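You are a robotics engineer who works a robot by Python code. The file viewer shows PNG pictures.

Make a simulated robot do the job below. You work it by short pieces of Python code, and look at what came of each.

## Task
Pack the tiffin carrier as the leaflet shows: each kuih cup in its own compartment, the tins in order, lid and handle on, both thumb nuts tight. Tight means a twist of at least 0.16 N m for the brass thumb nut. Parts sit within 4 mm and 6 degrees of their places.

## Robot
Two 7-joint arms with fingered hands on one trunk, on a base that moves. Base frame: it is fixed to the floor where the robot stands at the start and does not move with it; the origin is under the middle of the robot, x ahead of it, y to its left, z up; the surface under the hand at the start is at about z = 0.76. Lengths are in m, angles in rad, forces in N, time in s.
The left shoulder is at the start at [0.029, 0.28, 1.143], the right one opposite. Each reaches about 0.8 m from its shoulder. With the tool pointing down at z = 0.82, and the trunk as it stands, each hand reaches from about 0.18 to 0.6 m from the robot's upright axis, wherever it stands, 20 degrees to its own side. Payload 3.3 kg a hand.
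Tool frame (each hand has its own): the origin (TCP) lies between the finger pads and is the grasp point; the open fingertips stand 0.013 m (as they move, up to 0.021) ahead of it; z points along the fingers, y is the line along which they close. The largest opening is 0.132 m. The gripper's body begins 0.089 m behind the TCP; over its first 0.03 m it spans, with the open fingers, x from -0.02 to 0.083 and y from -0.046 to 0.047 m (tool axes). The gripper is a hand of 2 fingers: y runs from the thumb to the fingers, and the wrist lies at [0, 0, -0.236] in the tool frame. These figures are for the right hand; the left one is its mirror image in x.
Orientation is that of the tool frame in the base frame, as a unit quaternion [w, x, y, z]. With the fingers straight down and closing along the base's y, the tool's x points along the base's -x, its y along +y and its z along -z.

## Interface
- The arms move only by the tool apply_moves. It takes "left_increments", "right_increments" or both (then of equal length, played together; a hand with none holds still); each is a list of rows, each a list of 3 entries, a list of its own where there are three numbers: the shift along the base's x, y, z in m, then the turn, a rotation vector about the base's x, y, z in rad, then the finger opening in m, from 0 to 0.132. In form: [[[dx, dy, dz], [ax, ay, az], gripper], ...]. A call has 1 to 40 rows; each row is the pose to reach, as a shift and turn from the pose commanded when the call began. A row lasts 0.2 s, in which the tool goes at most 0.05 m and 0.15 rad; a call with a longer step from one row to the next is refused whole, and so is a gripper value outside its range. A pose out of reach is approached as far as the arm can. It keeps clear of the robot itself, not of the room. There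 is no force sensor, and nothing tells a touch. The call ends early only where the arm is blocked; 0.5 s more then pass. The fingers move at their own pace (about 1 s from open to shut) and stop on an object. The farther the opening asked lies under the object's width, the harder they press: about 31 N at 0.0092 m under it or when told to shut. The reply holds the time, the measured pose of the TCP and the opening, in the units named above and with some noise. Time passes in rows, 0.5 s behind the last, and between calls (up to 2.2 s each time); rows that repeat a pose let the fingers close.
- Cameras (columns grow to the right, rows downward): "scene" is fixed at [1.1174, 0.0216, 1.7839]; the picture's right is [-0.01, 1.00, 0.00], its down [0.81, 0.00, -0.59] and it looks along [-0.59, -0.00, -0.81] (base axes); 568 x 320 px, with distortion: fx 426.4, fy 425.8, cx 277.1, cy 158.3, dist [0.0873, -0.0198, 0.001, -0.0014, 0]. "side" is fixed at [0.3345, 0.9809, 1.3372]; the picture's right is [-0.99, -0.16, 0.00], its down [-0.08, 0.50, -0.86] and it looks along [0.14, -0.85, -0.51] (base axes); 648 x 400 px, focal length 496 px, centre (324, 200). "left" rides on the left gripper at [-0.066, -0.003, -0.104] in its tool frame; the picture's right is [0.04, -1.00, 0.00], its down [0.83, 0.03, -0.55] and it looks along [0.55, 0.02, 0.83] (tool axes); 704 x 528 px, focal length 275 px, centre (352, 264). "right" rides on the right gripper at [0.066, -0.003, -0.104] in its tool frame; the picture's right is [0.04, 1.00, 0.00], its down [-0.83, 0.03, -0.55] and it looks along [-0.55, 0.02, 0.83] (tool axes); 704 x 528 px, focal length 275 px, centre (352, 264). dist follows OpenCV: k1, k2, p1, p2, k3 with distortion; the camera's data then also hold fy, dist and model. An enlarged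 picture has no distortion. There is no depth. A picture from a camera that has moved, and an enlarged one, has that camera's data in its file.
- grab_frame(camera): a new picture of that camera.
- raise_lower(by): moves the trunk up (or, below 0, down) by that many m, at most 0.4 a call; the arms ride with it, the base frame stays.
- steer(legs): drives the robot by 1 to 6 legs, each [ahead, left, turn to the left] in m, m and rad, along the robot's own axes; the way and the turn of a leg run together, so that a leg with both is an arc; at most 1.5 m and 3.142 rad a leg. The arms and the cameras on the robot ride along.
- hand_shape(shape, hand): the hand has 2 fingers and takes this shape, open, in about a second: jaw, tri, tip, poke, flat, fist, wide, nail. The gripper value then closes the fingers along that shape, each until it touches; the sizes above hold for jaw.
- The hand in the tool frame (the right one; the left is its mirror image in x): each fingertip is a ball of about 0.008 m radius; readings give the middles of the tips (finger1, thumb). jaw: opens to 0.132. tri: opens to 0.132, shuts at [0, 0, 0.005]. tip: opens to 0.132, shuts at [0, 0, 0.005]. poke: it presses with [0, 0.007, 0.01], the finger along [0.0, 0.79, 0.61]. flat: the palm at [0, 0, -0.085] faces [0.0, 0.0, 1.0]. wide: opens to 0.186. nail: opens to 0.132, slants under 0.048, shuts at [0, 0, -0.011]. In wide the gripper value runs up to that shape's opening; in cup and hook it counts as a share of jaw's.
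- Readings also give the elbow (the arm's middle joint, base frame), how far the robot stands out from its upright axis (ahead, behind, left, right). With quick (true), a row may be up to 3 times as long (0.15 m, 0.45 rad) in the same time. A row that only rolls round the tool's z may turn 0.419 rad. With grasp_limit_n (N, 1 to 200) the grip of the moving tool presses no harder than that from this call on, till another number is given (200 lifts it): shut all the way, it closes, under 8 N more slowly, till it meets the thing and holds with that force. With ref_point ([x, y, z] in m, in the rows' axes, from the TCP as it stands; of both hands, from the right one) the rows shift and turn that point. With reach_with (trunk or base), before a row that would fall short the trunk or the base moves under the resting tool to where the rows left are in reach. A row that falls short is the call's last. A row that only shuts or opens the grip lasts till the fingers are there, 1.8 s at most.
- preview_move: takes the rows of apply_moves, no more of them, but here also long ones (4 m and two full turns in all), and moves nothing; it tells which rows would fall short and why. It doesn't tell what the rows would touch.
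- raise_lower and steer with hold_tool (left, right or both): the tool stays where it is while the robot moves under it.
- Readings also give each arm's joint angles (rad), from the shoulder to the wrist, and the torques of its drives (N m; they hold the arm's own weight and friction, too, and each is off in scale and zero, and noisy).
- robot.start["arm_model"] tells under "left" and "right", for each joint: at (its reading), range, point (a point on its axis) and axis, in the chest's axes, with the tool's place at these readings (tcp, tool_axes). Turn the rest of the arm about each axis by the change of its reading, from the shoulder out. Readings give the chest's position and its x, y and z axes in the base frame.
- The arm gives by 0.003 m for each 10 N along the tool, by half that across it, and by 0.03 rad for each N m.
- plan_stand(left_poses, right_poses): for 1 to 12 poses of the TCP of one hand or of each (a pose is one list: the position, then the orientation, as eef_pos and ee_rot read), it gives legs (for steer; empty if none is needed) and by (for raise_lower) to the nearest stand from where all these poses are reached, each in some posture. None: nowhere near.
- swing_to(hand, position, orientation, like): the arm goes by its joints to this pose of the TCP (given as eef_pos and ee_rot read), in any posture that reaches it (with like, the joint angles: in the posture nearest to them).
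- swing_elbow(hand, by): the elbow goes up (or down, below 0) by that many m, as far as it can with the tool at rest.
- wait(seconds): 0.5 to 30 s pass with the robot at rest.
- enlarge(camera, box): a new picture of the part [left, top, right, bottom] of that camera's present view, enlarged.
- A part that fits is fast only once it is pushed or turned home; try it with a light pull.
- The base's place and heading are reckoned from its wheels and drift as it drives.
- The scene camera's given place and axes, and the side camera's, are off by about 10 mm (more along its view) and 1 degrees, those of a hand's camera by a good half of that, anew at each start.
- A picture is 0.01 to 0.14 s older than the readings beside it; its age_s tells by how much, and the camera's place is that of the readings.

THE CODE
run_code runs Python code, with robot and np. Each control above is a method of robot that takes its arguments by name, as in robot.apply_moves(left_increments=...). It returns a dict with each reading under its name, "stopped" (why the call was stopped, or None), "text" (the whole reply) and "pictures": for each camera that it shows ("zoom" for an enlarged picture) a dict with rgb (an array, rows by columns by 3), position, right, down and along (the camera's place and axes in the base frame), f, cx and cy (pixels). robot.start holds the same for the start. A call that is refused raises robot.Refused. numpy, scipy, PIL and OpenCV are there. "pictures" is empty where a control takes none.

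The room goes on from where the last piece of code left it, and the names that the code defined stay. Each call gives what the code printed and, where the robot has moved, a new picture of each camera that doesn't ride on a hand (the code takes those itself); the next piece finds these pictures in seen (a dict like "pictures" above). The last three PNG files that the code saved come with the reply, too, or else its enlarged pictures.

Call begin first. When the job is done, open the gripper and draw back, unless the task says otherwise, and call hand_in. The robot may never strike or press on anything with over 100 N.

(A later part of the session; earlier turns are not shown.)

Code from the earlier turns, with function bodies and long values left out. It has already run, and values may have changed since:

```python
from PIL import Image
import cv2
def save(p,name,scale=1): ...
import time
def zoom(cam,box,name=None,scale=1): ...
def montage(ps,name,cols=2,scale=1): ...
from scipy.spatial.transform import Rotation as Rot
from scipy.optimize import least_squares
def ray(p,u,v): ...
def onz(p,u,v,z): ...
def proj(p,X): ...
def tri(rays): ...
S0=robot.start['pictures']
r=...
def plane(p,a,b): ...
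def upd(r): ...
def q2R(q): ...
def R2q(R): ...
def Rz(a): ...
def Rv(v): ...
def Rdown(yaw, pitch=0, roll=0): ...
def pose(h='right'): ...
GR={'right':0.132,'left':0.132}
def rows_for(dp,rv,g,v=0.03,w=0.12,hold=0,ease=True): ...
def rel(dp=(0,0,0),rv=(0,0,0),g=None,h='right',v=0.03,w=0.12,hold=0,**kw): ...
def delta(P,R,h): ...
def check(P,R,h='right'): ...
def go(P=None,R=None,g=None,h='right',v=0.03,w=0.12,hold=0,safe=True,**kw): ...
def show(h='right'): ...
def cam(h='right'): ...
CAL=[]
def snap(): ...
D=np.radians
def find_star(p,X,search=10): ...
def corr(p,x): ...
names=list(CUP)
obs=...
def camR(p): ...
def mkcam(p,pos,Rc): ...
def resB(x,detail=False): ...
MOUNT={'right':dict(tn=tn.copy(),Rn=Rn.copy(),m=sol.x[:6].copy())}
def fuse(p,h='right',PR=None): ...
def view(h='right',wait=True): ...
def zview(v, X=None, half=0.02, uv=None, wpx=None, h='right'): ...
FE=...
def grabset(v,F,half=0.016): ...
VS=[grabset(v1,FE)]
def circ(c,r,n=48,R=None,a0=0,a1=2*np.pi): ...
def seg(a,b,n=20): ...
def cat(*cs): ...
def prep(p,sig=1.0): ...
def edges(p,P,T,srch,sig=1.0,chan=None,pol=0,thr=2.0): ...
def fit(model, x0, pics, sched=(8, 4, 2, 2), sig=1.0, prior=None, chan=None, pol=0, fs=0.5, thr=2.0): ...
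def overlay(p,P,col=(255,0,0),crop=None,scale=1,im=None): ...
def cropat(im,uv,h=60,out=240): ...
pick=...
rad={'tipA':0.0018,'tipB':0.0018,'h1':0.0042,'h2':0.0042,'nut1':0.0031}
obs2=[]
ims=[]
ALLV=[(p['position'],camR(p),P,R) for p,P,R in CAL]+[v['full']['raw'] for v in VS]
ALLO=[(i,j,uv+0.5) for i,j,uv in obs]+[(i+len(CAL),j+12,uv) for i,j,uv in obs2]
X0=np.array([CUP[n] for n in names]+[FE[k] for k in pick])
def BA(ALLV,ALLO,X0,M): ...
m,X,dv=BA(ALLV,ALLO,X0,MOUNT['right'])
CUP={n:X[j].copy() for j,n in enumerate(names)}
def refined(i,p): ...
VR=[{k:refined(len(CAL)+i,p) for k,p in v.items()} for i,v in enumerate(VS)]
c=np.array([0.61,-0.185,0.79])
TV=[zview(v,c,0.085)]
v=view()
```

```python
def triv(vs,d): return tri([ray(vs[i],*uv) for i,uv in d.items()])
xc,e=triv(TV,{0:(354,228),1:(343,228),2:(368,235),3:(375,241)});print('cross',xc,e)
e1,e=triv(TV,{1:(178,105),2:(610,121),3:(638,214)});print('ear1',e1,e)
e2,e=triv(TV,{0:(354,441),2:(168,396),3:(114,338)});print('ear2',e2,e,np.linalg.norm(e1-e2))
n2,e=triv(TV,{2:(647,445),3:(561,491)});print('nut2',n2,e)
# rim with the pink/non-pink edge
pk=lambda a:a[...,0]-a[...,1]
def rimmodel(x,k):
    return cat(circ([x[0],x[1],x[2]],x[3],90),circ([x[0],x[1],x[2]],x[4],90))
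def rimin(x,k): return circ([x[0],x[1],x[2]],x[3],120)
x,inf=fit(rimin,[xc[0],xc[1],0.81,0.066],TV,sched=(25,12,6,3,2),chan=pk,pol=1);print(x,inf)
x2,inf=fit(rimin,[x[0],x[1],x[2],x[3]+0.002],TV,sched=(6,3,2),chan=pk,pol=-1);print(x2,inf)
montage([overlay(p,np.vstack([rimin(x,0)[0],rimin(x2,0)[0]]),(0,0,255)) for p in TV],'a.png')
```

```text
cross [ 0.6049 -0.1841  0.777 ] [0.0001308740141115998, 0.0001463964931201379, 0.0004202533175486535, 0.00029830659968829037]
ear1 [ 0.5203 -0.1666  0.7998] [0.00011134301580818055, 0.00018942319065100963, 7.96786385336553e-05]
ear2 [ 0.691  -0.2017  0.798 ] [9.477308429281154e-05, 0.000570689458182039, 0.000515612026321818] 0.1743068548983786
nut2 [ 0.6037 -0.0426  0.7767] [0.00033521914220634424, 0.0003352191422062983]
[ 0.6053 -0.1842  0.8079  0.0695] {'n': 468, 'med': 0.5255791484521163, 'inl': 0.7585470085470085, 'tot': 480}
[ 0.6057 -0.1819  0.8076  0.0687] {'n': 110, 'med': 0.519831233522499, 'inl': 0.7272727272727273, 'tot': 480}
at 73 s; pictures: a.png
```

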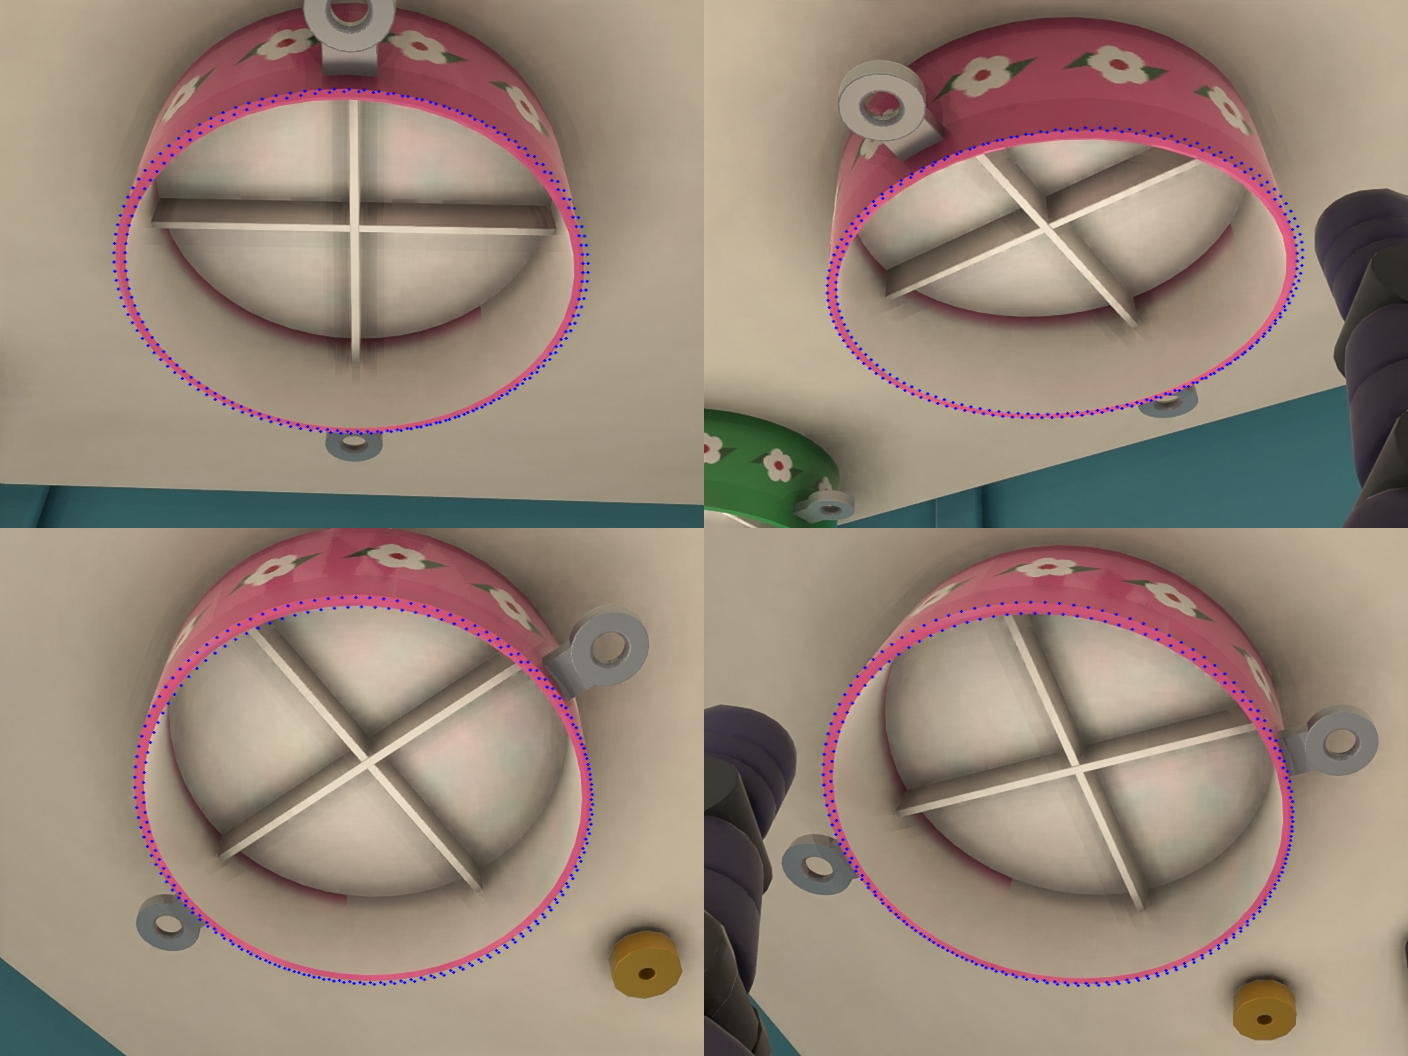

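```python
FE['nut2']=np.array([0.6037,-0.0426,0.7739])
go([0.53,-0.23,1.0]); go([0.42,-0.15,1.0],Rdown(0))
def zfix(camn,X,half,name=None):
    p=seen[camn] if camn in seen else S0[camn]; uv=proj(p,X)[0]; hp=half*p['f']/((np.array(X)-p['position'])@p['along'])
    H,W=p['rgb'].shape[:2]; wp=hp*W/H
    l=min(max(uv[0]-wp,0),W-2*wp); t=min(max(uv[1]-hp,0),H-2*hp)
    return robot.enlarge(camera=camn,box=[int(l),int(t),int(l+2*wp),int(t+2*hp)])['pictures']['zoom']
ims=[];hv=[]
for g in [0.132,0.04,0.024,0.0]:
    r=rel(g=g,hold=3); print(g,r['right_gripper_width'],r['right_fingertips']); ims.append(zfix('scene',np.array([0.42,-0.15,1.06]),0.09)); hv.append(view())
r=upd(robot.hand_shape(shape='wide',hand='right'));print(r['right_gripper_width'],r['right_fingertips']);ims.append(zfix('scene',np.array([0.42,-0.15,1.06]),0.09))
r=rel(g=0.139,hold=3);print(r['right_gripper_width'],r['right_fingertips']);ims.append(zfix('scene',np.array([0.42,-0.15,1.06]),0.09)); hv.append(view())
montage(ims,'a.png',cols=2,scale=1.2); montage(hv,'b.png',cols=3,scale=0.7)
```

```text
Traceback (most recent call last):
  File "code18", line 3, in <module>
    go([0.53,-0.23,1.0]); go([0.42,-0.15,1.0],Rdown(0))
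    ~~^^^^^^^^^^^^^^^^^^
  File "code7", line 46, in go
    if 'every row is in reach' not in t: raise RuntimeError(t)
                                         ^^^^^^^^^^^^^^^^^^^^^
RuntimeError: right hand would fall short: row 2 (row 2: joint 3 at its end (1 is at the shoulder); short by 0.025 m and 0.0 rad; the last pose is in reach with the trunk moved by 0.05 m; with reach_with the robot looks for a place from which the rows are in reach)
at 73 s; pictures: scene, side
```

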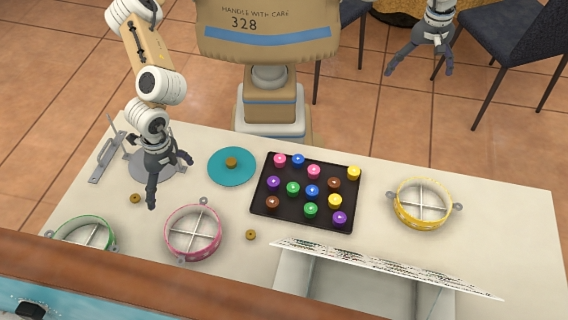

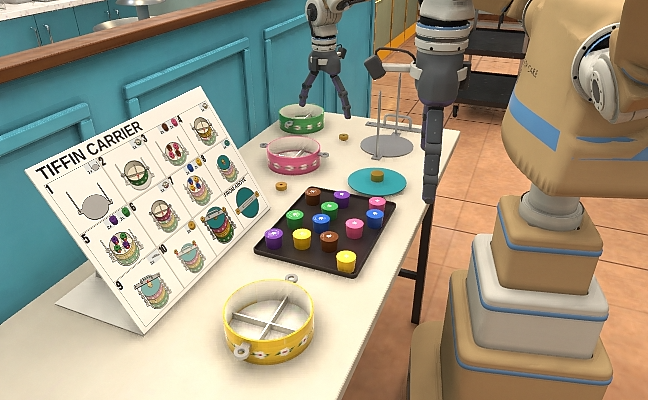

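```python
go([0.50,-0.17,0.99]); go([0.42,-0.15,1.0],Rdown(0))
def zfix(camn,X,half,name=None):
    p=S0[camn]; uv=proj(p,X)[0]; hp=half*p['f']/((np.array(X)-p['position'])@p['along'])
    H,W=p['rgb'].shape[:2]; wp=hp*W/H
    l=min(max(uv[0]-wp,0),W-2*wp); t=min(max(uv[1]-hp,0),H-2*hp)
    return robot.enlarge(camera=camn,box=[int(l),int(t),int(l+2*wp),int(t+2*hp)])['pictures']['zoom']
ims=[];hv=[]
for g in [0.132,0.04,0.024,0.0]:
    r=rel(g=g,hold=3); print(g,r['right_gripper_width'],r['right_fingertips']); ims.append(zfix('scene',np.array([0.42,-0.15,1.06]),0.07)); hv.append(view())
r=upd(robot.hand_shape(shape='wide',hand='right'));print(r['right_gripper_width'],r['right_fingertips']);ims.append(zfix('scene',np.array([0.42,-0.15,1.06]),0.07))
r=rel(g=0.139,hold=3);print(r['right_gripper_width'],r['right_fingertips']);ims.append(zfix('scene',np.array([0.42,-0.15,1.06]),0.07)); hv.append(view())
montage(ims,'a.png',cols=2,scale=1.2); montage(hv,'b.png',cols=3,scale=0.7)
```

```text
0.132 0.132 [[0.0002, 0.0742, 0.0061], [-0.0001, -0.0736, 0.0046]]
0.04 0.0392 [[0.0, 0.0284, 0.005], [0.0, -0.0285, 0.0054]]
0.024 0.0243 [[-0.0003, 0.0198, 0.0049], [-0.0001, -0.0197, 0.004]]
0.0 0.0001 [[0.0005, 0.0035, 0.0055], [0.0009, -0.0048, 0.0028]]
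0.145 [[-0.0001, 0.0953, -0.0069], [-0.0006, -0.0929, -0.0073]]
0.1354 [[0.0, 0.0772, 0.0034], [0.0004, -0.0778, 0.0032]]
at 89 s; pictures: scene, side, a.png, b.png
```

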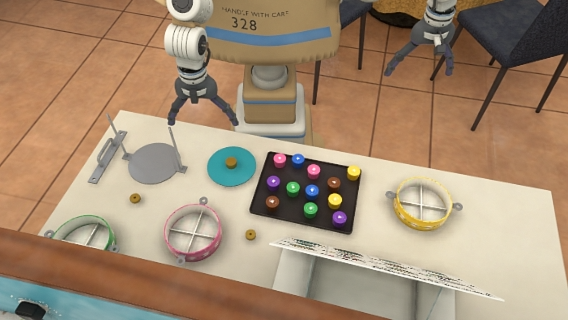

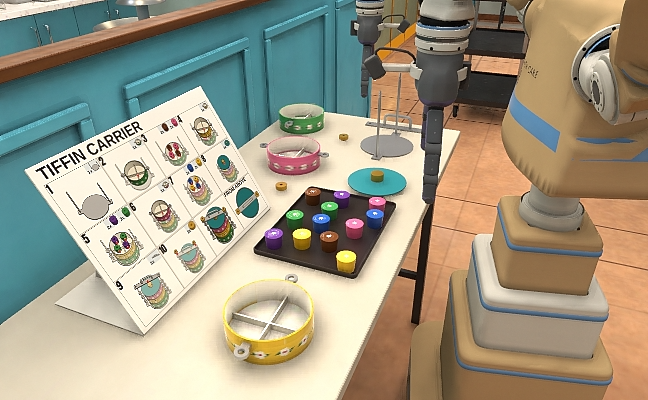

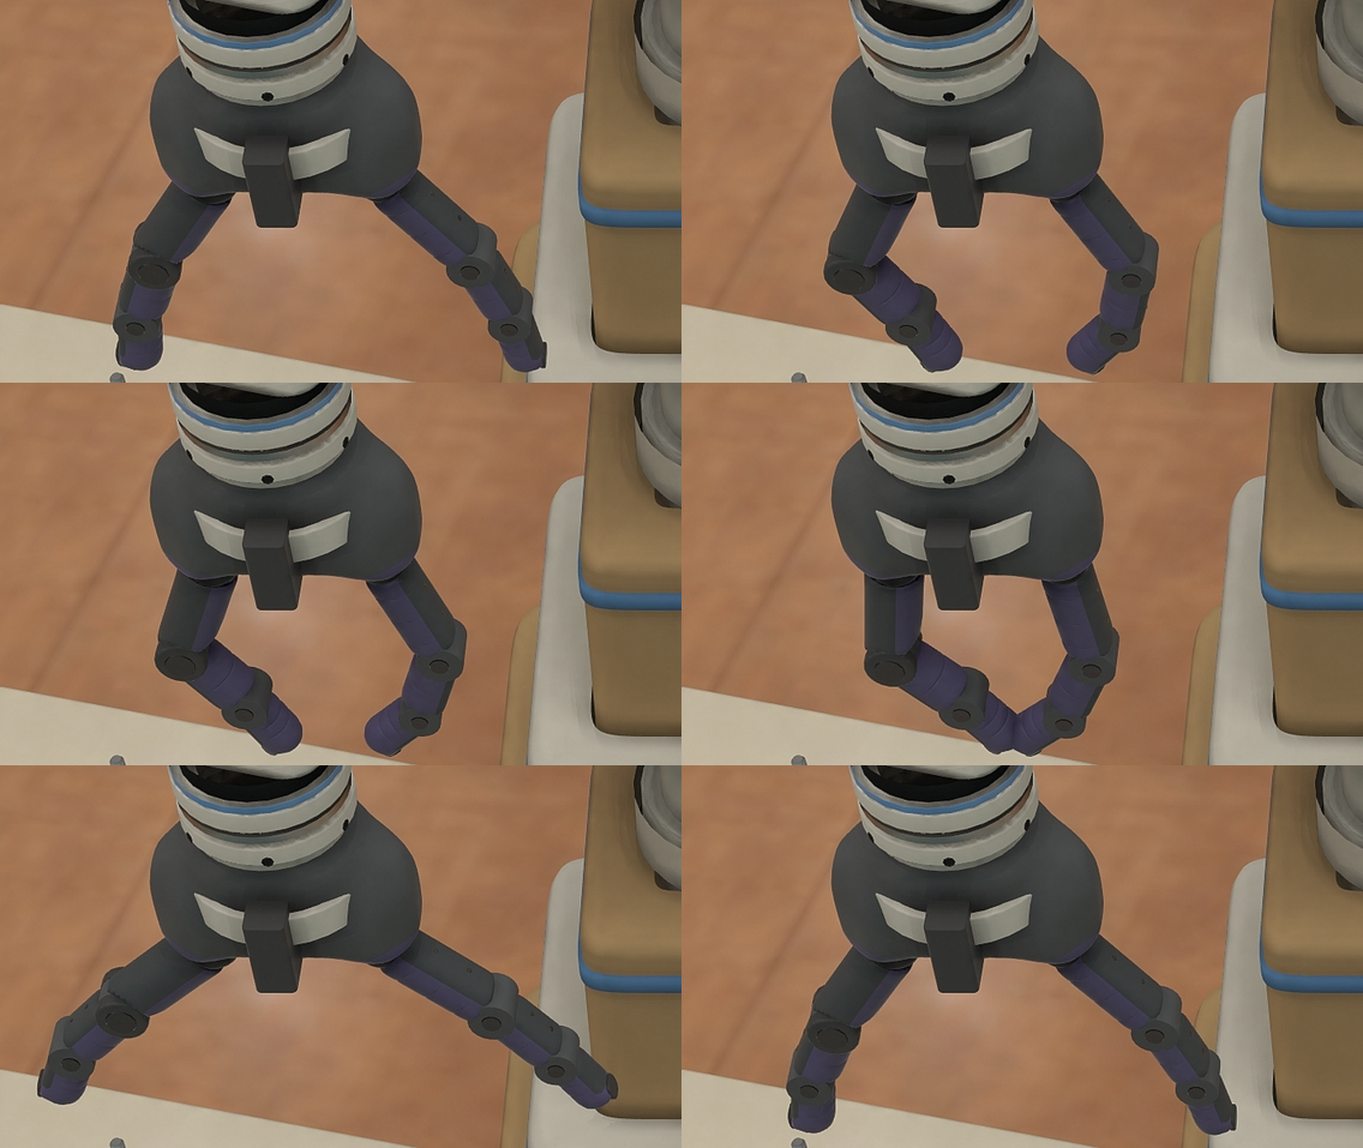

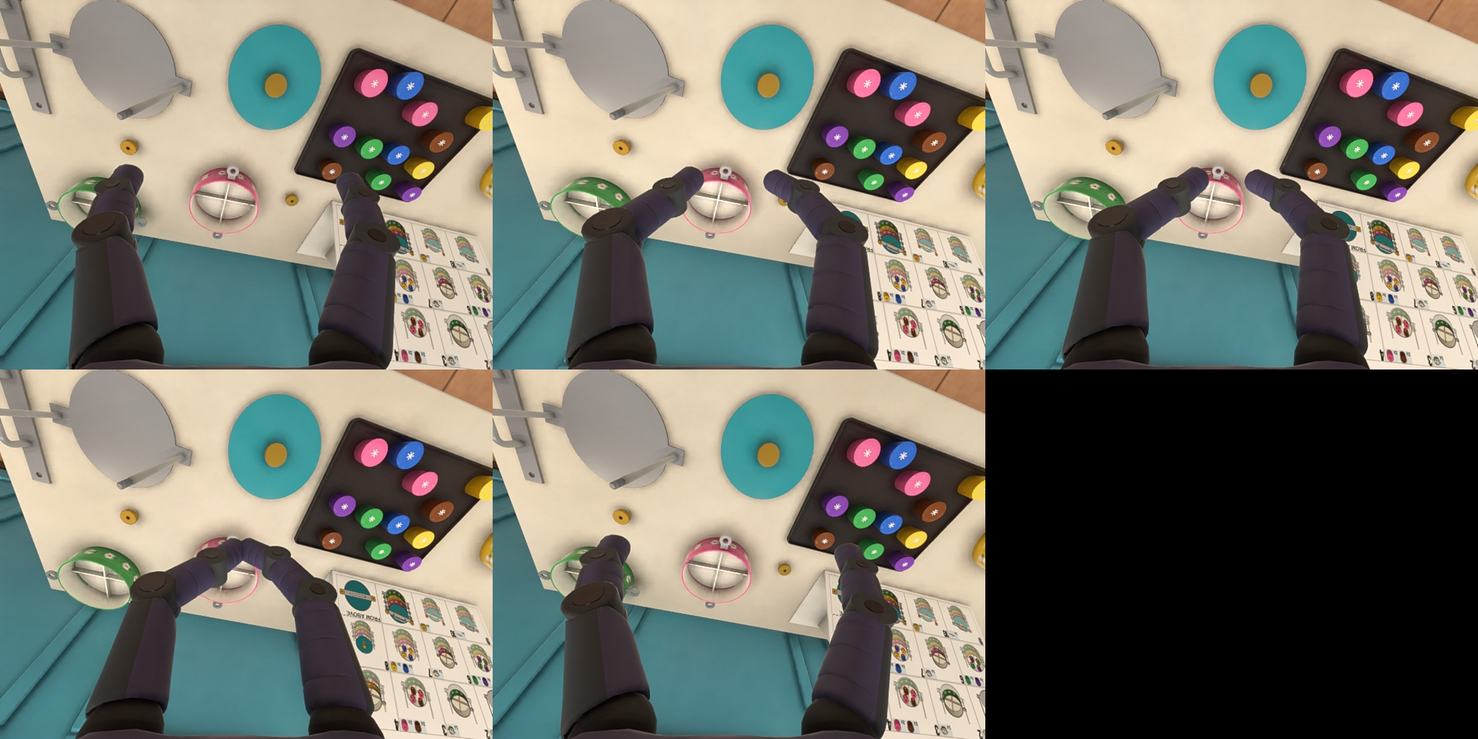

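```python
r=upd(robot.hand_shape(shape='jaw',hand='right')); GR['right']=0.132
FIX={}
def fixview(camn,box=None):
    p=robot.grab_frame(camera=camn)['pictures'][camn] if box is None else robot.enlarge(camera=camn,box=[int(b) for b in box])['pictures']['zoom']
    return corr(p,FIX[camn]) if camn in FIX else p
def zfix(camn,X,half):
    p=corr(S0[camn],FIX[camn]) if camn in FIX else S0[camn]; uv=proj(p,X)[0]; hp=half*p['f']/((np.array(X)-p['position'])@p['along'])
    H,W=p['rgb'].shape[:2]; wp=hp*W/H
    l=min(max(uv[0]-wp,0),W-2*wp); t=min(max(uv[1]-hp,0),H-2*hp)
    return fixview(camn,[l,t,l+2*wp,t+2*hp])
go([0.36,-0.15,1.08])
zs={c:[zfix(c,np.array([0.47,0.13,0.79]),0.13),zfix(c,np.array([0.38,-0.36,0.85]),0.15),zfix(c,np.array([0.60,-0.15,0.79]),0.10)] for c in ['scene','side']}
ims=[]
for c in zs:
    for p in zs[c]: ims.append(overlay(p,np.array([CUP[n] for n in names]+[FE[k] for k in ['tipA','tipB','h1','h2','nut1','nut2']]+[e1,e2]),(255,0,0)))
montage(ims[:3],'a.png',cols=2,scale=1.3);montage(ims[3:],'b.png',cols=2,scale=1.2)
```

```text
at 91 s; pictures: scene, side, a.png, b.png
```

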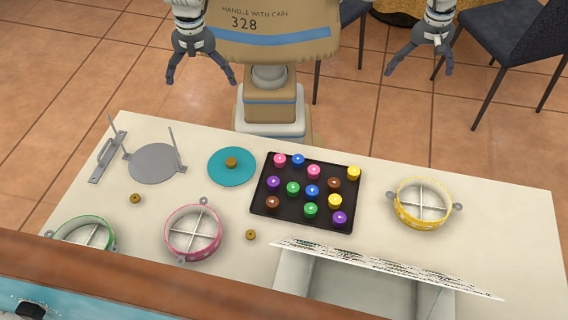

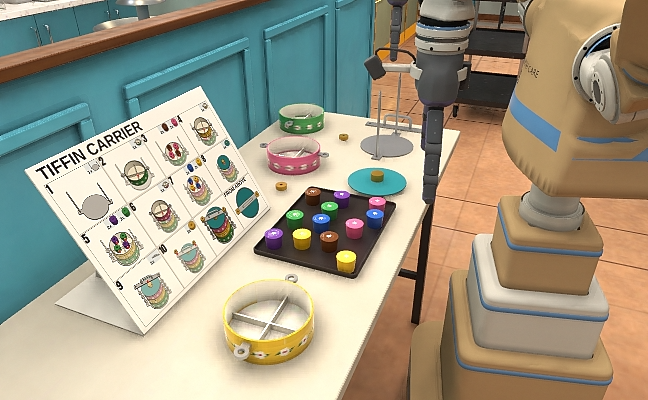

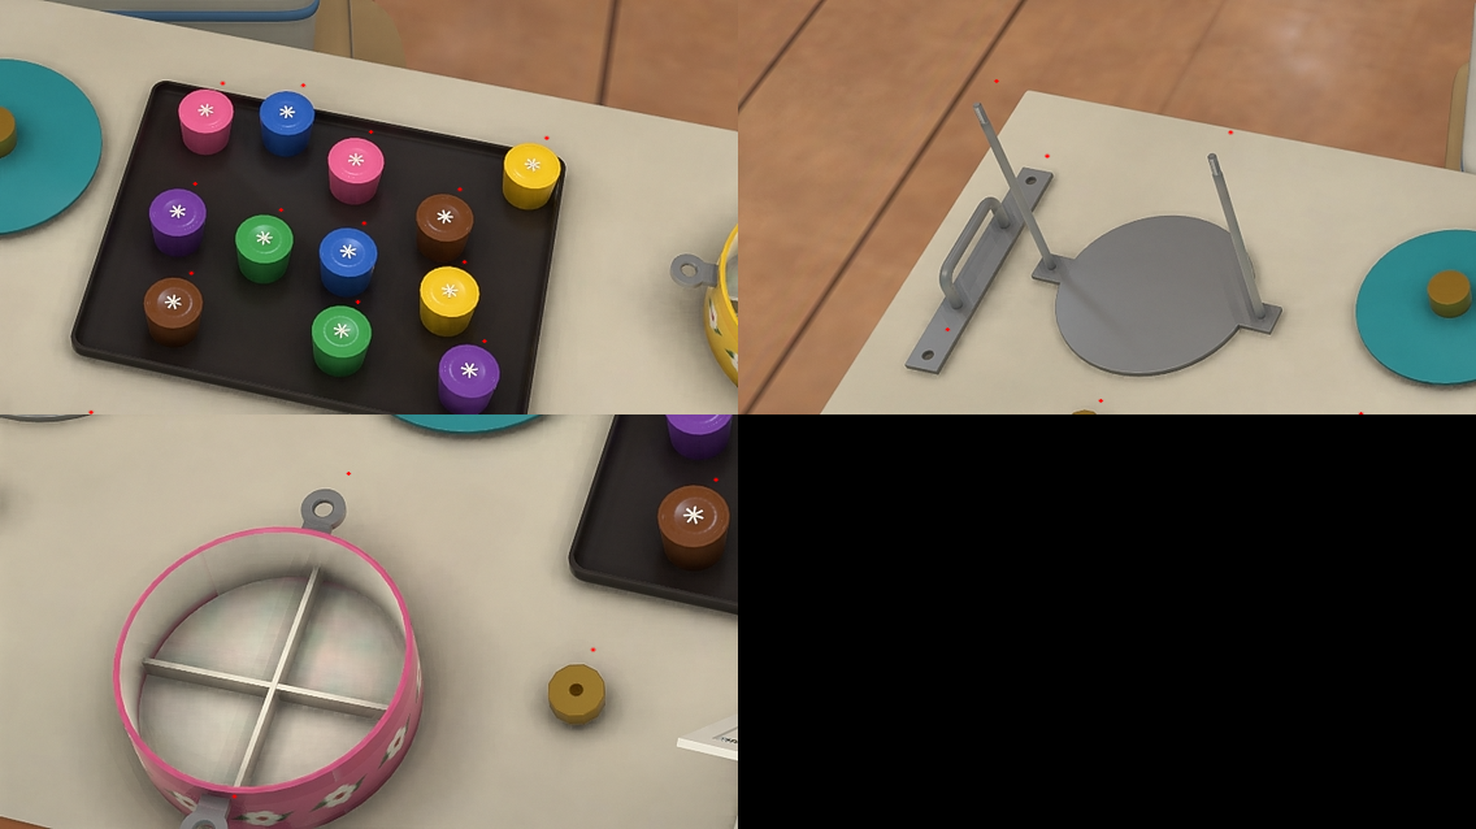

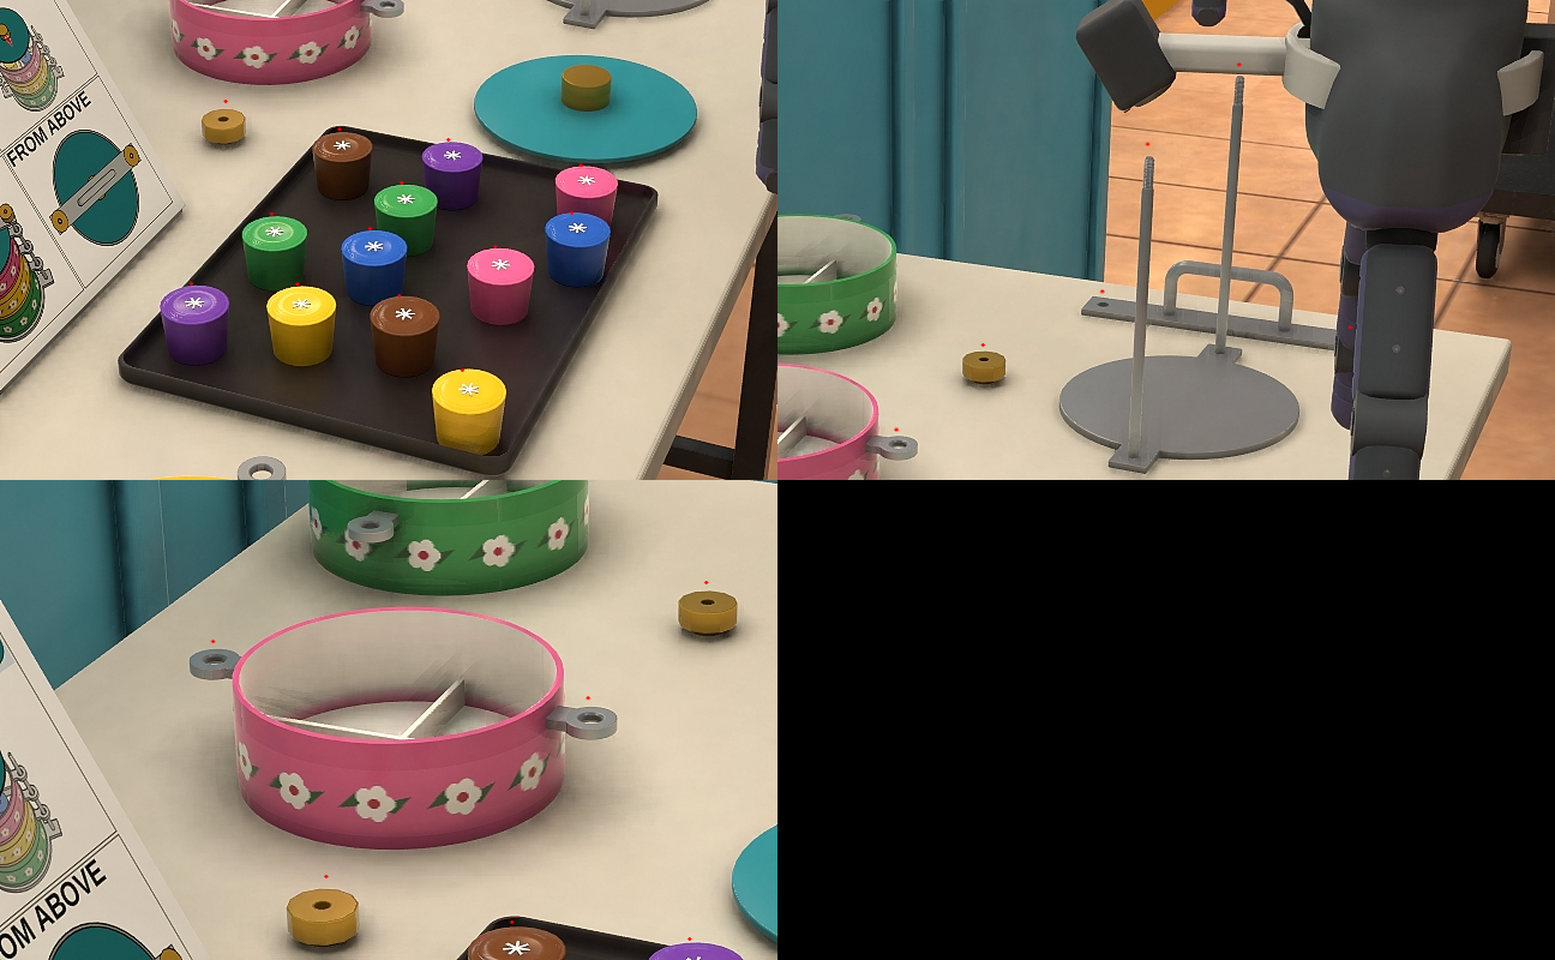

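```python
PT=dict(CUP);PT.update(FE);PT['e1']=e1;PT['e2']=e2
pk_={'scene':(1.3,568,320,[{'pink1':(206,110),'blue1':(287,112),'yellow1':(532,164),'purple2':(469,370),'brown1':(173,302)},{'tipA':(977,105),'tipB':(1212.5,156),'h1':(1031,180.5),'h2':(927.5,354.5)},{'nut2':(576,689.5),'e1':(323,508)}]),
'side':(1.2,648,400,[{'brown1':(342,146),'pink1':(586,180),'yellow1':(470,389),'purple2':(194,302),'nut2':(223.5,119)},{'tipA':(1240,76.5),'tipB':(1149,157.5),'h2':(1102.5,304.5),'nut1':(984,359.5)},{'e1':(591,717),'e2':(213,659.5),'nut1':(707.5,602),'nut2':(322,905)}])}
for c,(s,W,H,L) in pk_.items():
    Hh,Ww=zs[c][0]['rgb'].shape[:2]
    def rs(x): return np.concatenate([proj(corr(zs[c][i],x),PT[k])[0]-((np.array(uv)+0.5)/s-[(i%2)*Ww,(i//2)*Hh]) for i,d in enumerate(L) for k,uv in d.items()])
    so=least_squares(rs,np.zeros(6),x_scale=0.001,loss='soft_l1');FIX[c]=so.x;print(c,Hh,Ww,so.x,np.round(rs(so.x),1))
sd=corr(S0['side'],FIX['side']); sc=corr(S0['scene'],FIX['scene'])
ZT=0.7607
vv=VR[1]['full'];A=onz(vv,104/.65,11/.65,ZT);B=onz(vv,703,10/.65,ZT);C=onz(vv,(629-457)/.65,243/.65,ZT);print('corners',A,B,C)
print('scene edge',onz(sc,121,110,ZT),onz(sc,551,190,ZT))
n1,o1=plane(sc,(0,228),(390,319)); n2_,o2=plane(sd,(0,68),(230,5))
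for y in [-0.6,-0.3,0,0.3]:
    Am=np.array([[n1[0],n1[2]],[n2_[0],n2_[2]]]);bb=np.array([n1@o1-n1[1]*y,n2_@o2-n2_[1]*y]);print('rail',y,np.linalg.solve(Am,bb))
print('leg foot',onz(sd,416,322,0.0))
print('leaflet top',tri([ray(sc,268,245),ray(sd,202,86)]),tri([ray(sc,504,300),ray(sd,25,168)]))
print('leaflet foot',onz(sd,270,209,ZT),onz(sd,144,334,ZT))
for uv in [(472,129),(432,79),(537,110),(316,104)]: print('chair leg',onz(sc,*uv,0))
for k,uv in {'yelear1':(389.5,194),'yelear2':(459,206),'grear1':(48,234),'grear2':(114,248.5)}.items(): print(k,onz(sc,*uv,0.799))
```

```text
scene 319 568 [ 0.0091 -0.0006  0.0078  0.0141  0.0014  0.0017] [-0.   0.1  0.1  0.1  0.1  0.4  0.2  0.   0.6 -0.3 -0.1 -0.2 -0.3  0.  -0.5 -0.3  0.4  0.4 -4.3 -1.9  0.8  1. ]
side 400 648 [-0.0049 -0.0046  0.0104  0.0045  0.0026  0.0049] [-0.1 -1.1  0.   0.1 -0.7  0.4 -0.   0.3  2.5 -2.   0.1 -0.   0.7 -0.4  0.2  0.  -0.3 -0.3 -0.6  2.4 -1.2  4.1 -0.2  0.   4.7 -2.9]
corners [ 0.1561 -0.4754  0.7607] [0.2742 0.0179 0.7607] [ 0.6896 -0.6035  0.7607]
scene edge [ 0.1572 -0.474   0.7607] [0.4554 0.7816 0.7607]
rail -0.6 [0.7278 1.1267]
rail -0.3 [0.8003 1.1282]
rail 0 [0.8728 1.1298]
rail 0.3 [0.9453 1.1313]
leg foot [ 0.2184 -0.4467  0.    ]
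leaflet top (array([0.7519, 0.0114, 1.0217]), [0.0014741508032633194, 0.0014741508032630505]) (array([0.8528, 0.4211, 1.0265]), [0.0001557638039209227, 0.00015576380392106267])
leaflet foot [0.61   0.0527 0.7607] [0.7119 0.4526 0.7607]
chair leg [-0.423   1.0795  0.    ]
chair leg [-0.817   0.9496  0.    ]
chair leg [-0.5611  1.4639  0.    ]
chair leg [-0.6121  0.2485  0.    ]
yelear1 [0.4972 0.3305 0.799 ]
yelear2 [0.5324 0.5041 0.799 ]
grear1 [ 0.6146 -0.5374  0.799 ]
grear2 [ 0.6552 -0.3686  0.799 ]
at 91 s; pictures: none, as the robot has not moved
```

```python
za=fixview('scene',[200,30,360,165]); zb=fixview('side',[400,60,648,400])
def grid(p,step=50,scale=1):
    im=np.asarray(p['rgb']).astype(np.uint8).copy()
    if scale!=1: im=cv2.resize(im,None,fx=scale,fy=scale,interpolation=cv2.INTER_CUBIC)
    return im
def boxpts(hx,hy,z,cx=0):
    c=[(cx+hx,hy,z),(cx+hx,-hy,z),(cx-hx,-hy,z),(cx-hx,hy,z)]
    return np.vstack([seg(c[i],c[(i+1)%4],15)[0] for i in range(4)])
save(za,'a.png',1.5);save(zb,'b.png',1.5); print(za['rgb'].shape,zb['rgb'].shape)
```

```text
(319, 568, 3) (400, 648, 3)
at 91 s; pictures: a.png, b.png
```

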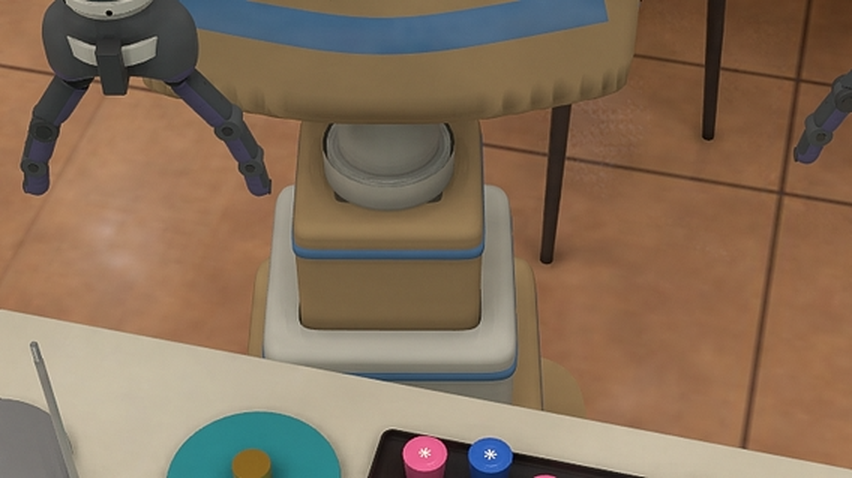

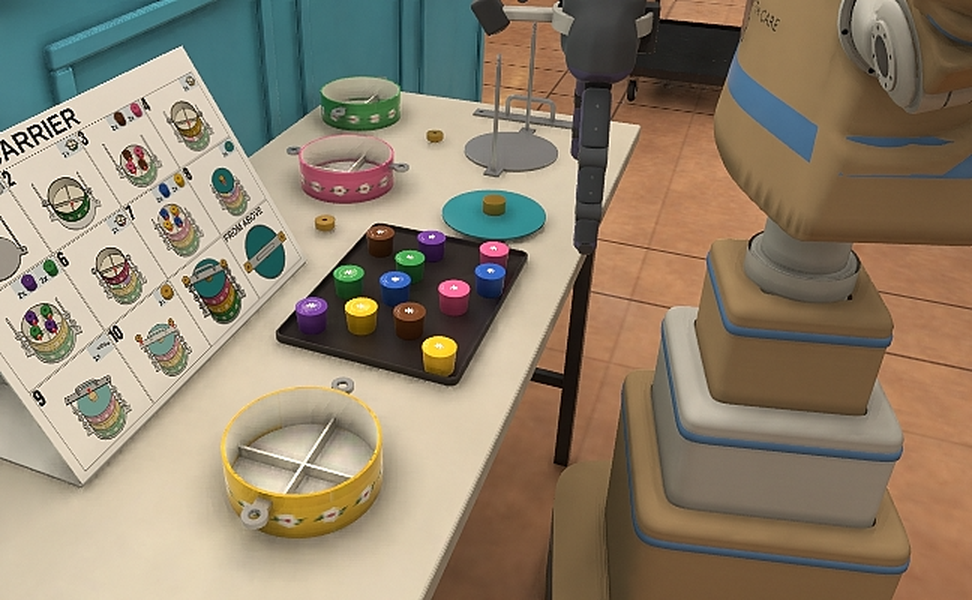

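```python
print('top box FL',tri([ray(za,480/1.5,252/1.5),ray(zb,727/1.5,330/1.5)]))
print('grey box FL',tri([ray(za,511/1.5,374/1.5),ray(zb,684/1.5,435/1.5)]))
def ony(p,u,v,y):
    o,d=ray(p,u,v); return o+d*(y-o[1])/d[1]
print('chest front',ony(zb,716/1.5,130/1.5,0),'chest bottom',ony(zb,800/1.5,238/1.5,0.17))
for y in [0.14,0.16]: print('low box FL',ony(zb,643/1.5,535/1.5,y),'BL',ony(zb,905/1.5,565/1.5,y))
for z in [0.15,0.2,0.25]: print('base FR',onz(zb,560/1.5,468/1.5,z),'base BL',onz(za,580/1.5,385/1.5,z))
TH=D(-13.46); Vv=np.array([np.cos(TH),np.sin(TH),0]);Uu=np.array([-np.sin(TH),np.cos(TH),0])
def vu(P): return np.array([np.dot(P[:2],Vv[:2]),np.dot(P[:2],Uu[:2])])
# reach of the right hand for leaning tool, at present trunk height
for lean in [0,10,20]:
  for z in [0.785,0.85,0.99]:
    best=None
    for x in np.arange(0.50,0.70,0.01):
        P=np.array([x,-0.27,z]);dp,rv=delta(P,Rdown(0,D(lean)),'right')
        t=robot.preview_move(right_increments=[[list(dp),list(rv),0.05]])['text']
        if 'every row is in reach' in t: best=x
        else: break
    print(lean,z,best,t[:200])
for x in [0.56,0.58,0.60,0.62,0.64]:
    print(x,robot.plan_stand(right_poses=[[x,-0.27,0.785]+R2q(Rdown(0))])['text'].replace('\n',' '))
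```

```text
top box FL (array([0.0954, 0.0888, 0.7393]), [0.0014823140604050473, 0.0014823140604048712])
grey box FL (array([0.1285, 0.1234, 0.6022]), [0.0007453924712397303, 0.0007453924712396111])
chest front [0.1321 0.     0.9496] chest bottom [0.0704 0.17   0.9092]
low box FL [0.1565 0.14   0.4426] BL [-0.1613  0.14    0.444 ]
low box FL [0.1609 0.16   0.4641] BL [-0.1492  0.16    0.4655]
base FR [ 0.2369 -0.2718  0.15  ] base BL [-0.2292  0.2543  0.15  ]
base FR [ 0.2413 -0.2194  0.2   ] base BL [-0.188   0.2474  0.2   ]
base FR [ 0.2457 -0.167   0.25  ] base BL [-0.1468  0.2406  0.25  ]
0 0.785 0.55 right hand would fall short: row 1 (row 1: joint 3 at its end (1 is at the shoulder); short by 0.013 m and 0.0 rad; another posture of the arm reaches the last pose; with reach_with the robot looks fo
0 0.85 0.55 right hand would fall short: row 1 (row 1: joint 3 at its end (1 is at the shoulder); short by 0.012 m and 0.0 rad; another posture of the arm reaches the last pose; with reach_with the robot looks fo
0 0.99 0.52 right hand would fall short: row 1 (row 1: joint 3 at its end (1 is at the shoulder); short by 0.01 m and 0.0 rad; the last pose is in reach with the trunk moved by 0.05 m; with reach_with the robot l
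10 0.785 0.6000000000000001 right hand would fall short: row 1 (row 1: joint 3 at its end (1 is at the shoulder); short by 0.019 m and 0.0 rad; another posture of the arm reaches the last pose; with reach_with the robot looks fo
10 0.85 0.6000000000000001 right hand would fall short: row 1 (row 1: joint 3 at its end (1 is at the shoulder); short by 0.011 m and 0.0 rad; another posture of the arm reaches the last pose; with reach_with the robot looks fo
10 0.99 0.5800000000000001 right hand would fall short: row 1 (row 1: joint 3 at its end (1 is at the shoulder); short by 0.013 m and 0.0 rad; another posture of the arm reaches the last pose; with reach_with the robot looks fo
20 0.785 0.6400000000000001 right hand would fall short: row 1 (row 1: joint 3 at its end (1 is at the shoulder); short by 0.011 m and 0.0 rad; another posture of the arm reaches the last pose; with reach_with the robot looks fo
20 0.85 0.6500000000000001 right hand would fall short: row 1 (row 1: joint 3 at its end (1 is at the shoulder); short by 0.013 m and 0.0 rad; another posture of the arm reaches the last pose; with reach_with the robot looks fo
20 0.99 0.6400000000000001 right hand would fall short: row 1 (row 1: joint 3 at its end (1 is at the shoulder); short by 0.022 m and 0.017 rad; another posture of the arm reaches the last pose; with reach_with the robot looks 
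0.56 legs: [[0.075, 0.0, 0.0]] by: -0.1
0.58 legs: [[0.075, 0.0, 0.0], [0.0, 0.0, 0.262]] by: 0.0
0.6 legs: [[0.075, 0.0, 0.0], [0.0, 0.0, 0.262]] by: 0.0
0.62 legs: [[0.15, 0.0, 0.0]] by: -0.1
0.64 legs: [[0.15, 0.0, 0.0]] by: -0.1
at 91 s; pictures: scene, side
```

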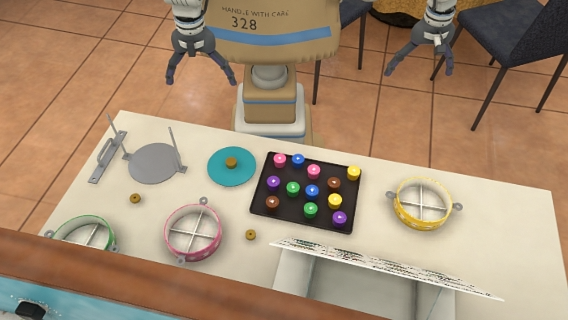

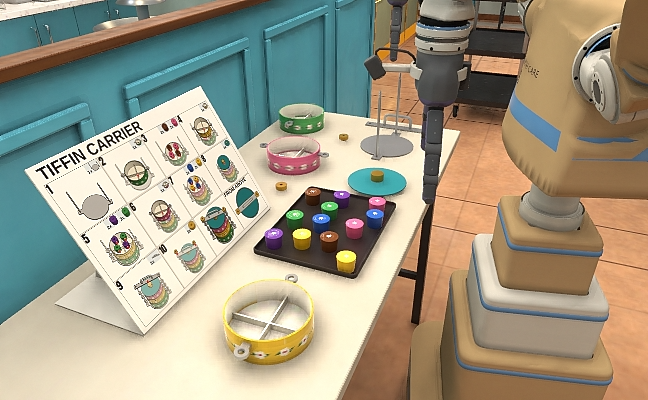

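```python
def can(path,h='right',g=0.05):
    rows=[]
    for P,R in path:
        dp,rv=delta(P,R,h); rows.append([list(map(float,dp)),list(map(float,rv)),g])
    return robot.preview_move(**{h+'_increments':rows})['text'].split('\n')[0]
t0=time.time()
for z in [0.68,0.88]:
  print('z',z,'   y from -0.70 to 0.10')
  for x in np.arange(0.55,0.14,-0.05):
    s=''
    for y in np.arange(-0.7,0.11,0.05):
        t=can([([0.38,-0.28,z],Rdown(0)),([x,y,z],Rdown(0))])
        s+=' #' if 'every row' in t else (' b' if 'body' in t else (' '+t.split('joint ')[1][0] if 'joint ' in t else ' .'))
    print('%.2f'%x,s)
print(time.time()-t0)
for lean in [0,5,10]:
    for z in [0.785,0.87]: print(lean,z,can([([0.535,-0.393,z],Rdown(0,D(lean)))])[:160])
```

```text
z 0.68    y from -0.70 to 0.10
0.55  3 3 3 3 3 3 3 3 3 3 3 3 3 3 b b b
0.50  3 3 3 3 3 # # # # # # # 3 b b b b
0.45  3 3 3 # # # # # # # # # # b b b b
0.40  3 3 # # # # # # # # # # # # b b b
0.35  3 # # # # # # # # # # # # # # b b
0.30  # # # # # # # # # # # # # # # b b
0.25  # # # # # # # # # # # # # # # b b
0.20  # # # # # # # # # # # # # # b b b
0.15  # # # # # # # # # # # # # # b b b
z 0.88    y from -0.70 to 0.10
0.55  3 3 3 3 3 3 3 3 # # 3 3 3 . b b b
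0.50  3 3 3 3 3 # # # # # # # # b b b b
0.45  3 3 3 # # # # # # # # # # # b b b
0.40  3 3 # # # # # # # # # # # # # b b
0.35  3 # # # # # # # # # # # # # # b b
0.30  # # 3 3 # # # # # # # # # # # b b
0.25  3 3 3 3 3 3 # # 4 4 # # # # # b b
0.20  3 3 3 3 3 3 3 3 3 3 4 3 b b b b b
0.15  3 3 3 3 3 3 3 3 4 4 3 3 4 b b b b
65.21997880935669
0 0.785 every row is in reach
0 0.87 every row is in reach
5 0.785 every row is in reach
5 0.87 every row is in reach
10 0.785 every row is in reach
10 0.87 every row is in reach
at 91 s; pictures: scene, side
```

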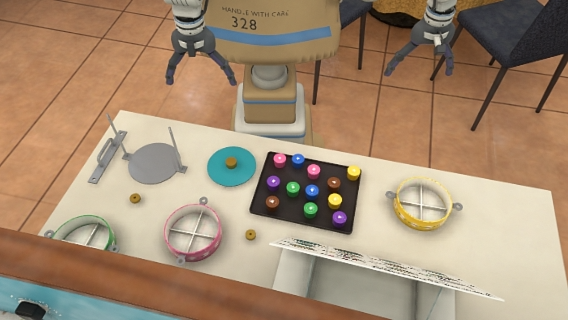

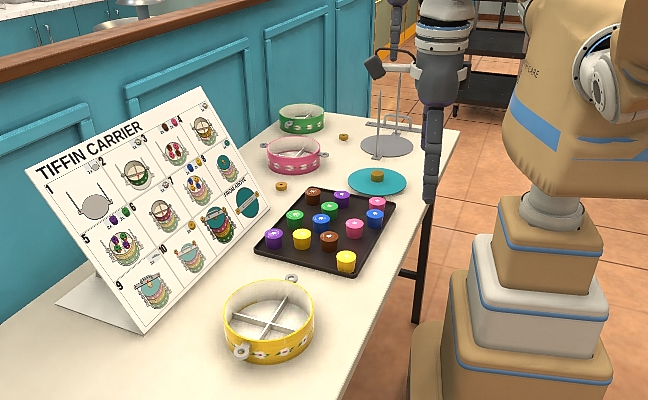

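```python
LA=np.array([0.7519,0.0114,1.0217]);LB=np.array([0.8528,0.4211,1.0265]);LC=np.array([0.61,0.0527,0.7607]);LD=np.array([0.7119,0.4526,0.7607])
ex=((LA-LB)+(LC-LD));ex[2]=0;ex/=np.linalg.norm(ex); ey=(LC+LD-LA-LB);ey-=ex*(ey@ex);ey/=np.linalg.norm(ey); O=(LA+LB+LC+LD)/4; nrm=np.cross(ex,ey)
def rect(p,uv,half=0.05,N=700):
    o,d=ray(p,*uv);Xc=o+d*((O-o)@nrm)/(d@nrm)
    s=(np.arange(N)+0.5)/N*2*half-half
    G=Xc+s[None,:,None]*ex+s[:,None,None]*ey
    m=proj(p,G.reshape(-1,3)).reshape(N,N,2).astype(np.float32)-0.5
    return cv2.remap(np.asarray(p['rgb']).astype(np.uint8),m[...,0],m[...,1],cv2.INTER_CUBIC)
ims=[]
for cu,cv_ in [(175,152),(124,243),(195,186),(137,172)]:
    p=fixview('side',[cu-54,cv_-33,cu+54,cv_+33]); ims.append(rect(p,(324,200),0.04))
montage(ims,'a.png')
```

```text
at 91 s; pictures: a.png
```

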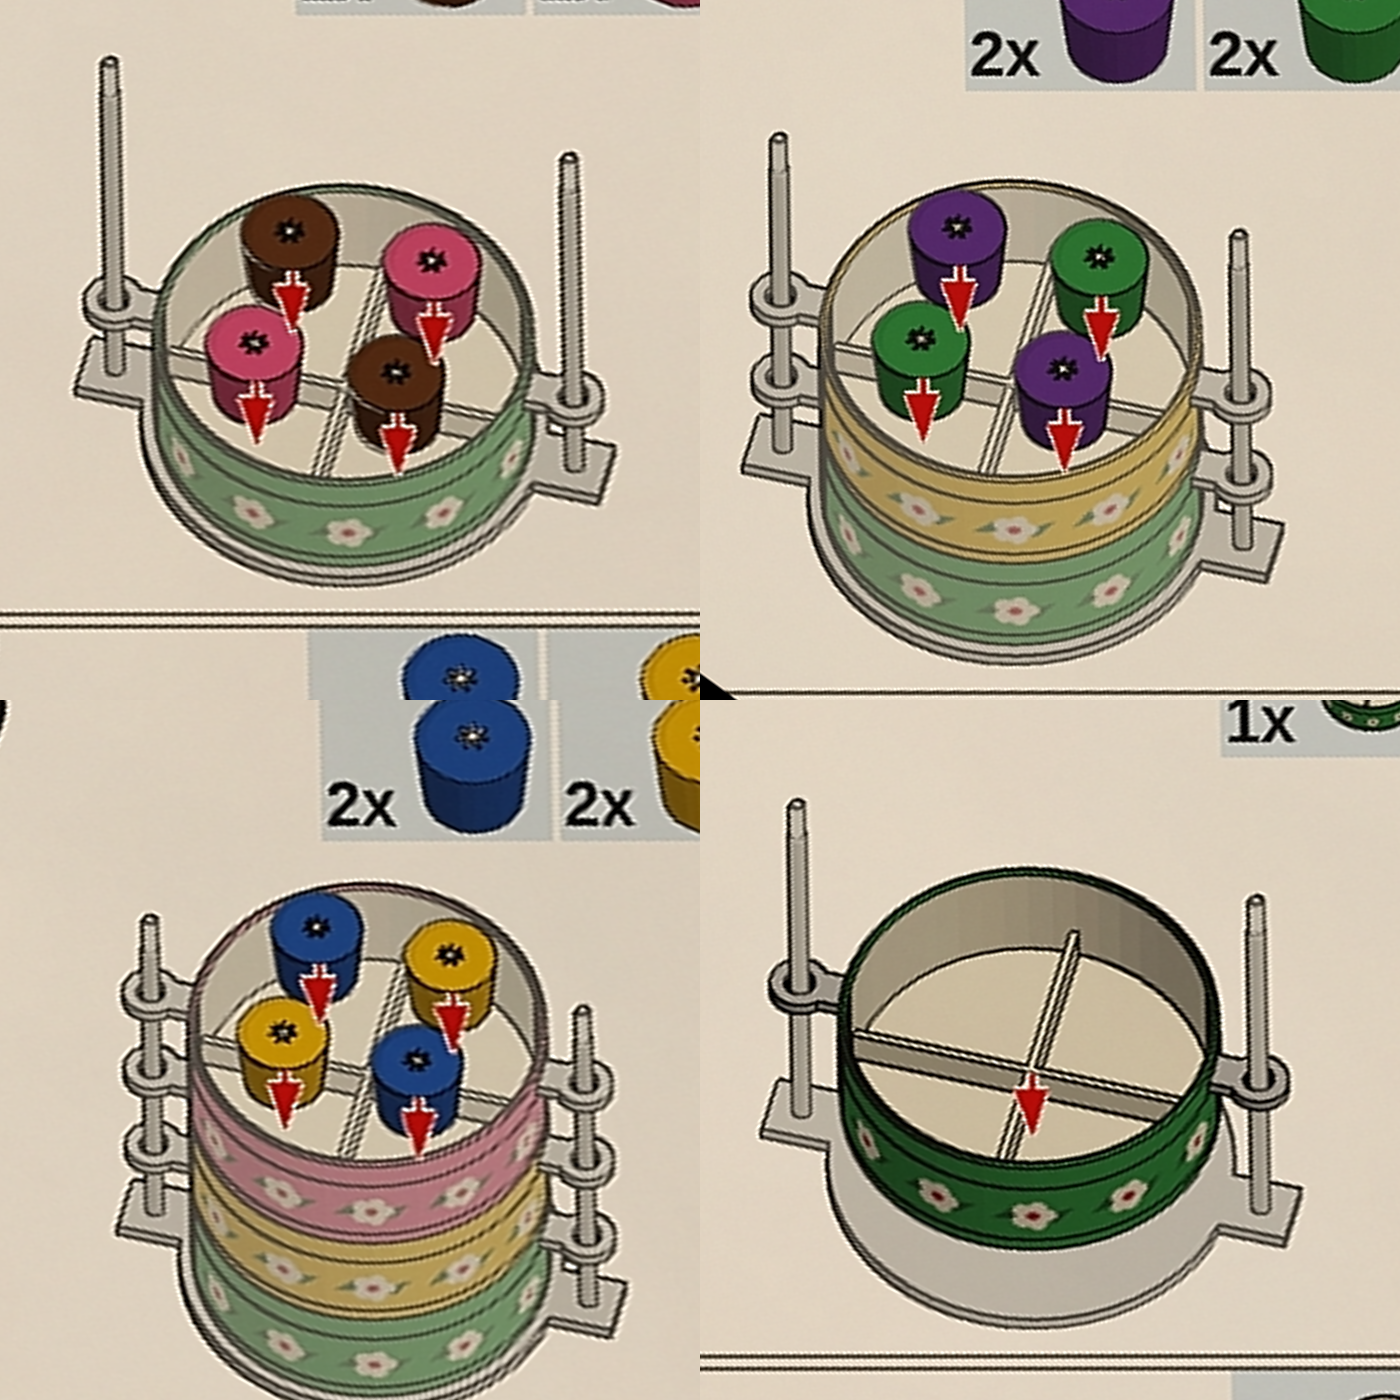

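```python
r=upd(robot.steer(legs=[[0.10,-0.056,0]])); print(r['text'])
go([0.52,-0.42,1.03],Rdown(D(-13))); v=view(); save(overlay(v,np.array([FE[k] for k in ['tipA','tipB','h1','h2','nut1']])),'a.png',1.5) if False else None
Image.fromarray(overlay(v,np.array([FE[k] for k in ['tipA','tipB','h1','h2','nut1']]),scale=1.5)).save('a.png'); show()
```

```text
time_s: 93.4
left_eef_pos: [0.3967, 0.3252, 1.0519]
left_ee_rot: [-0.001, 0.0, 1.0, -0.001]
left_gripper_width: 0.1316
left_shape: jaw
left_fingertips: [[0.0003, 0.0741, 0.0058], [-0.0004, -0.0746, 0.0049]]
left_joint angles: [2.892, 0.848, -2.403, 2.072, -1.478, 0.754, -2.227]
left_joint torques: [6.16, -4.76, 2.96, -2.73, 0.12, -0.19, -0.09]
left_elbow: [0.2085, 0.4312, 1.3373]
right_eef_pos: [0.4591, -0.2031, 1.079]
right_ee_rot: [-0.002, 0.001, 1.0, -0.001]
right_gripper_width: 0.1312
right_shape: jaw
right_fingertips: [[-0.0002, 0.0734, 0.005], [-0.0006, -0.0753, 0.0038]]
right_joint angles: [2.601, 0.197, -2.066, 1.686, -1.211, 0.929, 1.415]
right_joint torques: [11.01, 2.58, 3.24, -2.91, 0.01, 0.04, 0.02]
right_elbow: [0.2988, -0.3658, 1.379]
trunk travel left (down, up): [-0.426, 0.335]
robot x, y, heading: [0.1035, -0.0592, -0.003]
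stands out: [0.404, 0.308, 0.562, 0.375]
chest position: [0.1119, -0.0543, 1.1438]
chest axes: [[0.999, 0.0009, -0.0446], [-0.0009, 1.0, -0.0012], [0.0445, 0.0012, 0.999]]
right t 96.9 p [ 0.521  -0.4209  1.0294] yaw -12.74 z [-0.004   0.0004 -1.    ] g 0.1312 q [2.552, 0.513, -2.525, 1.525, -1.25, 0.794, 0.97]
at 97 s; pictures: scene, side, a.png
```

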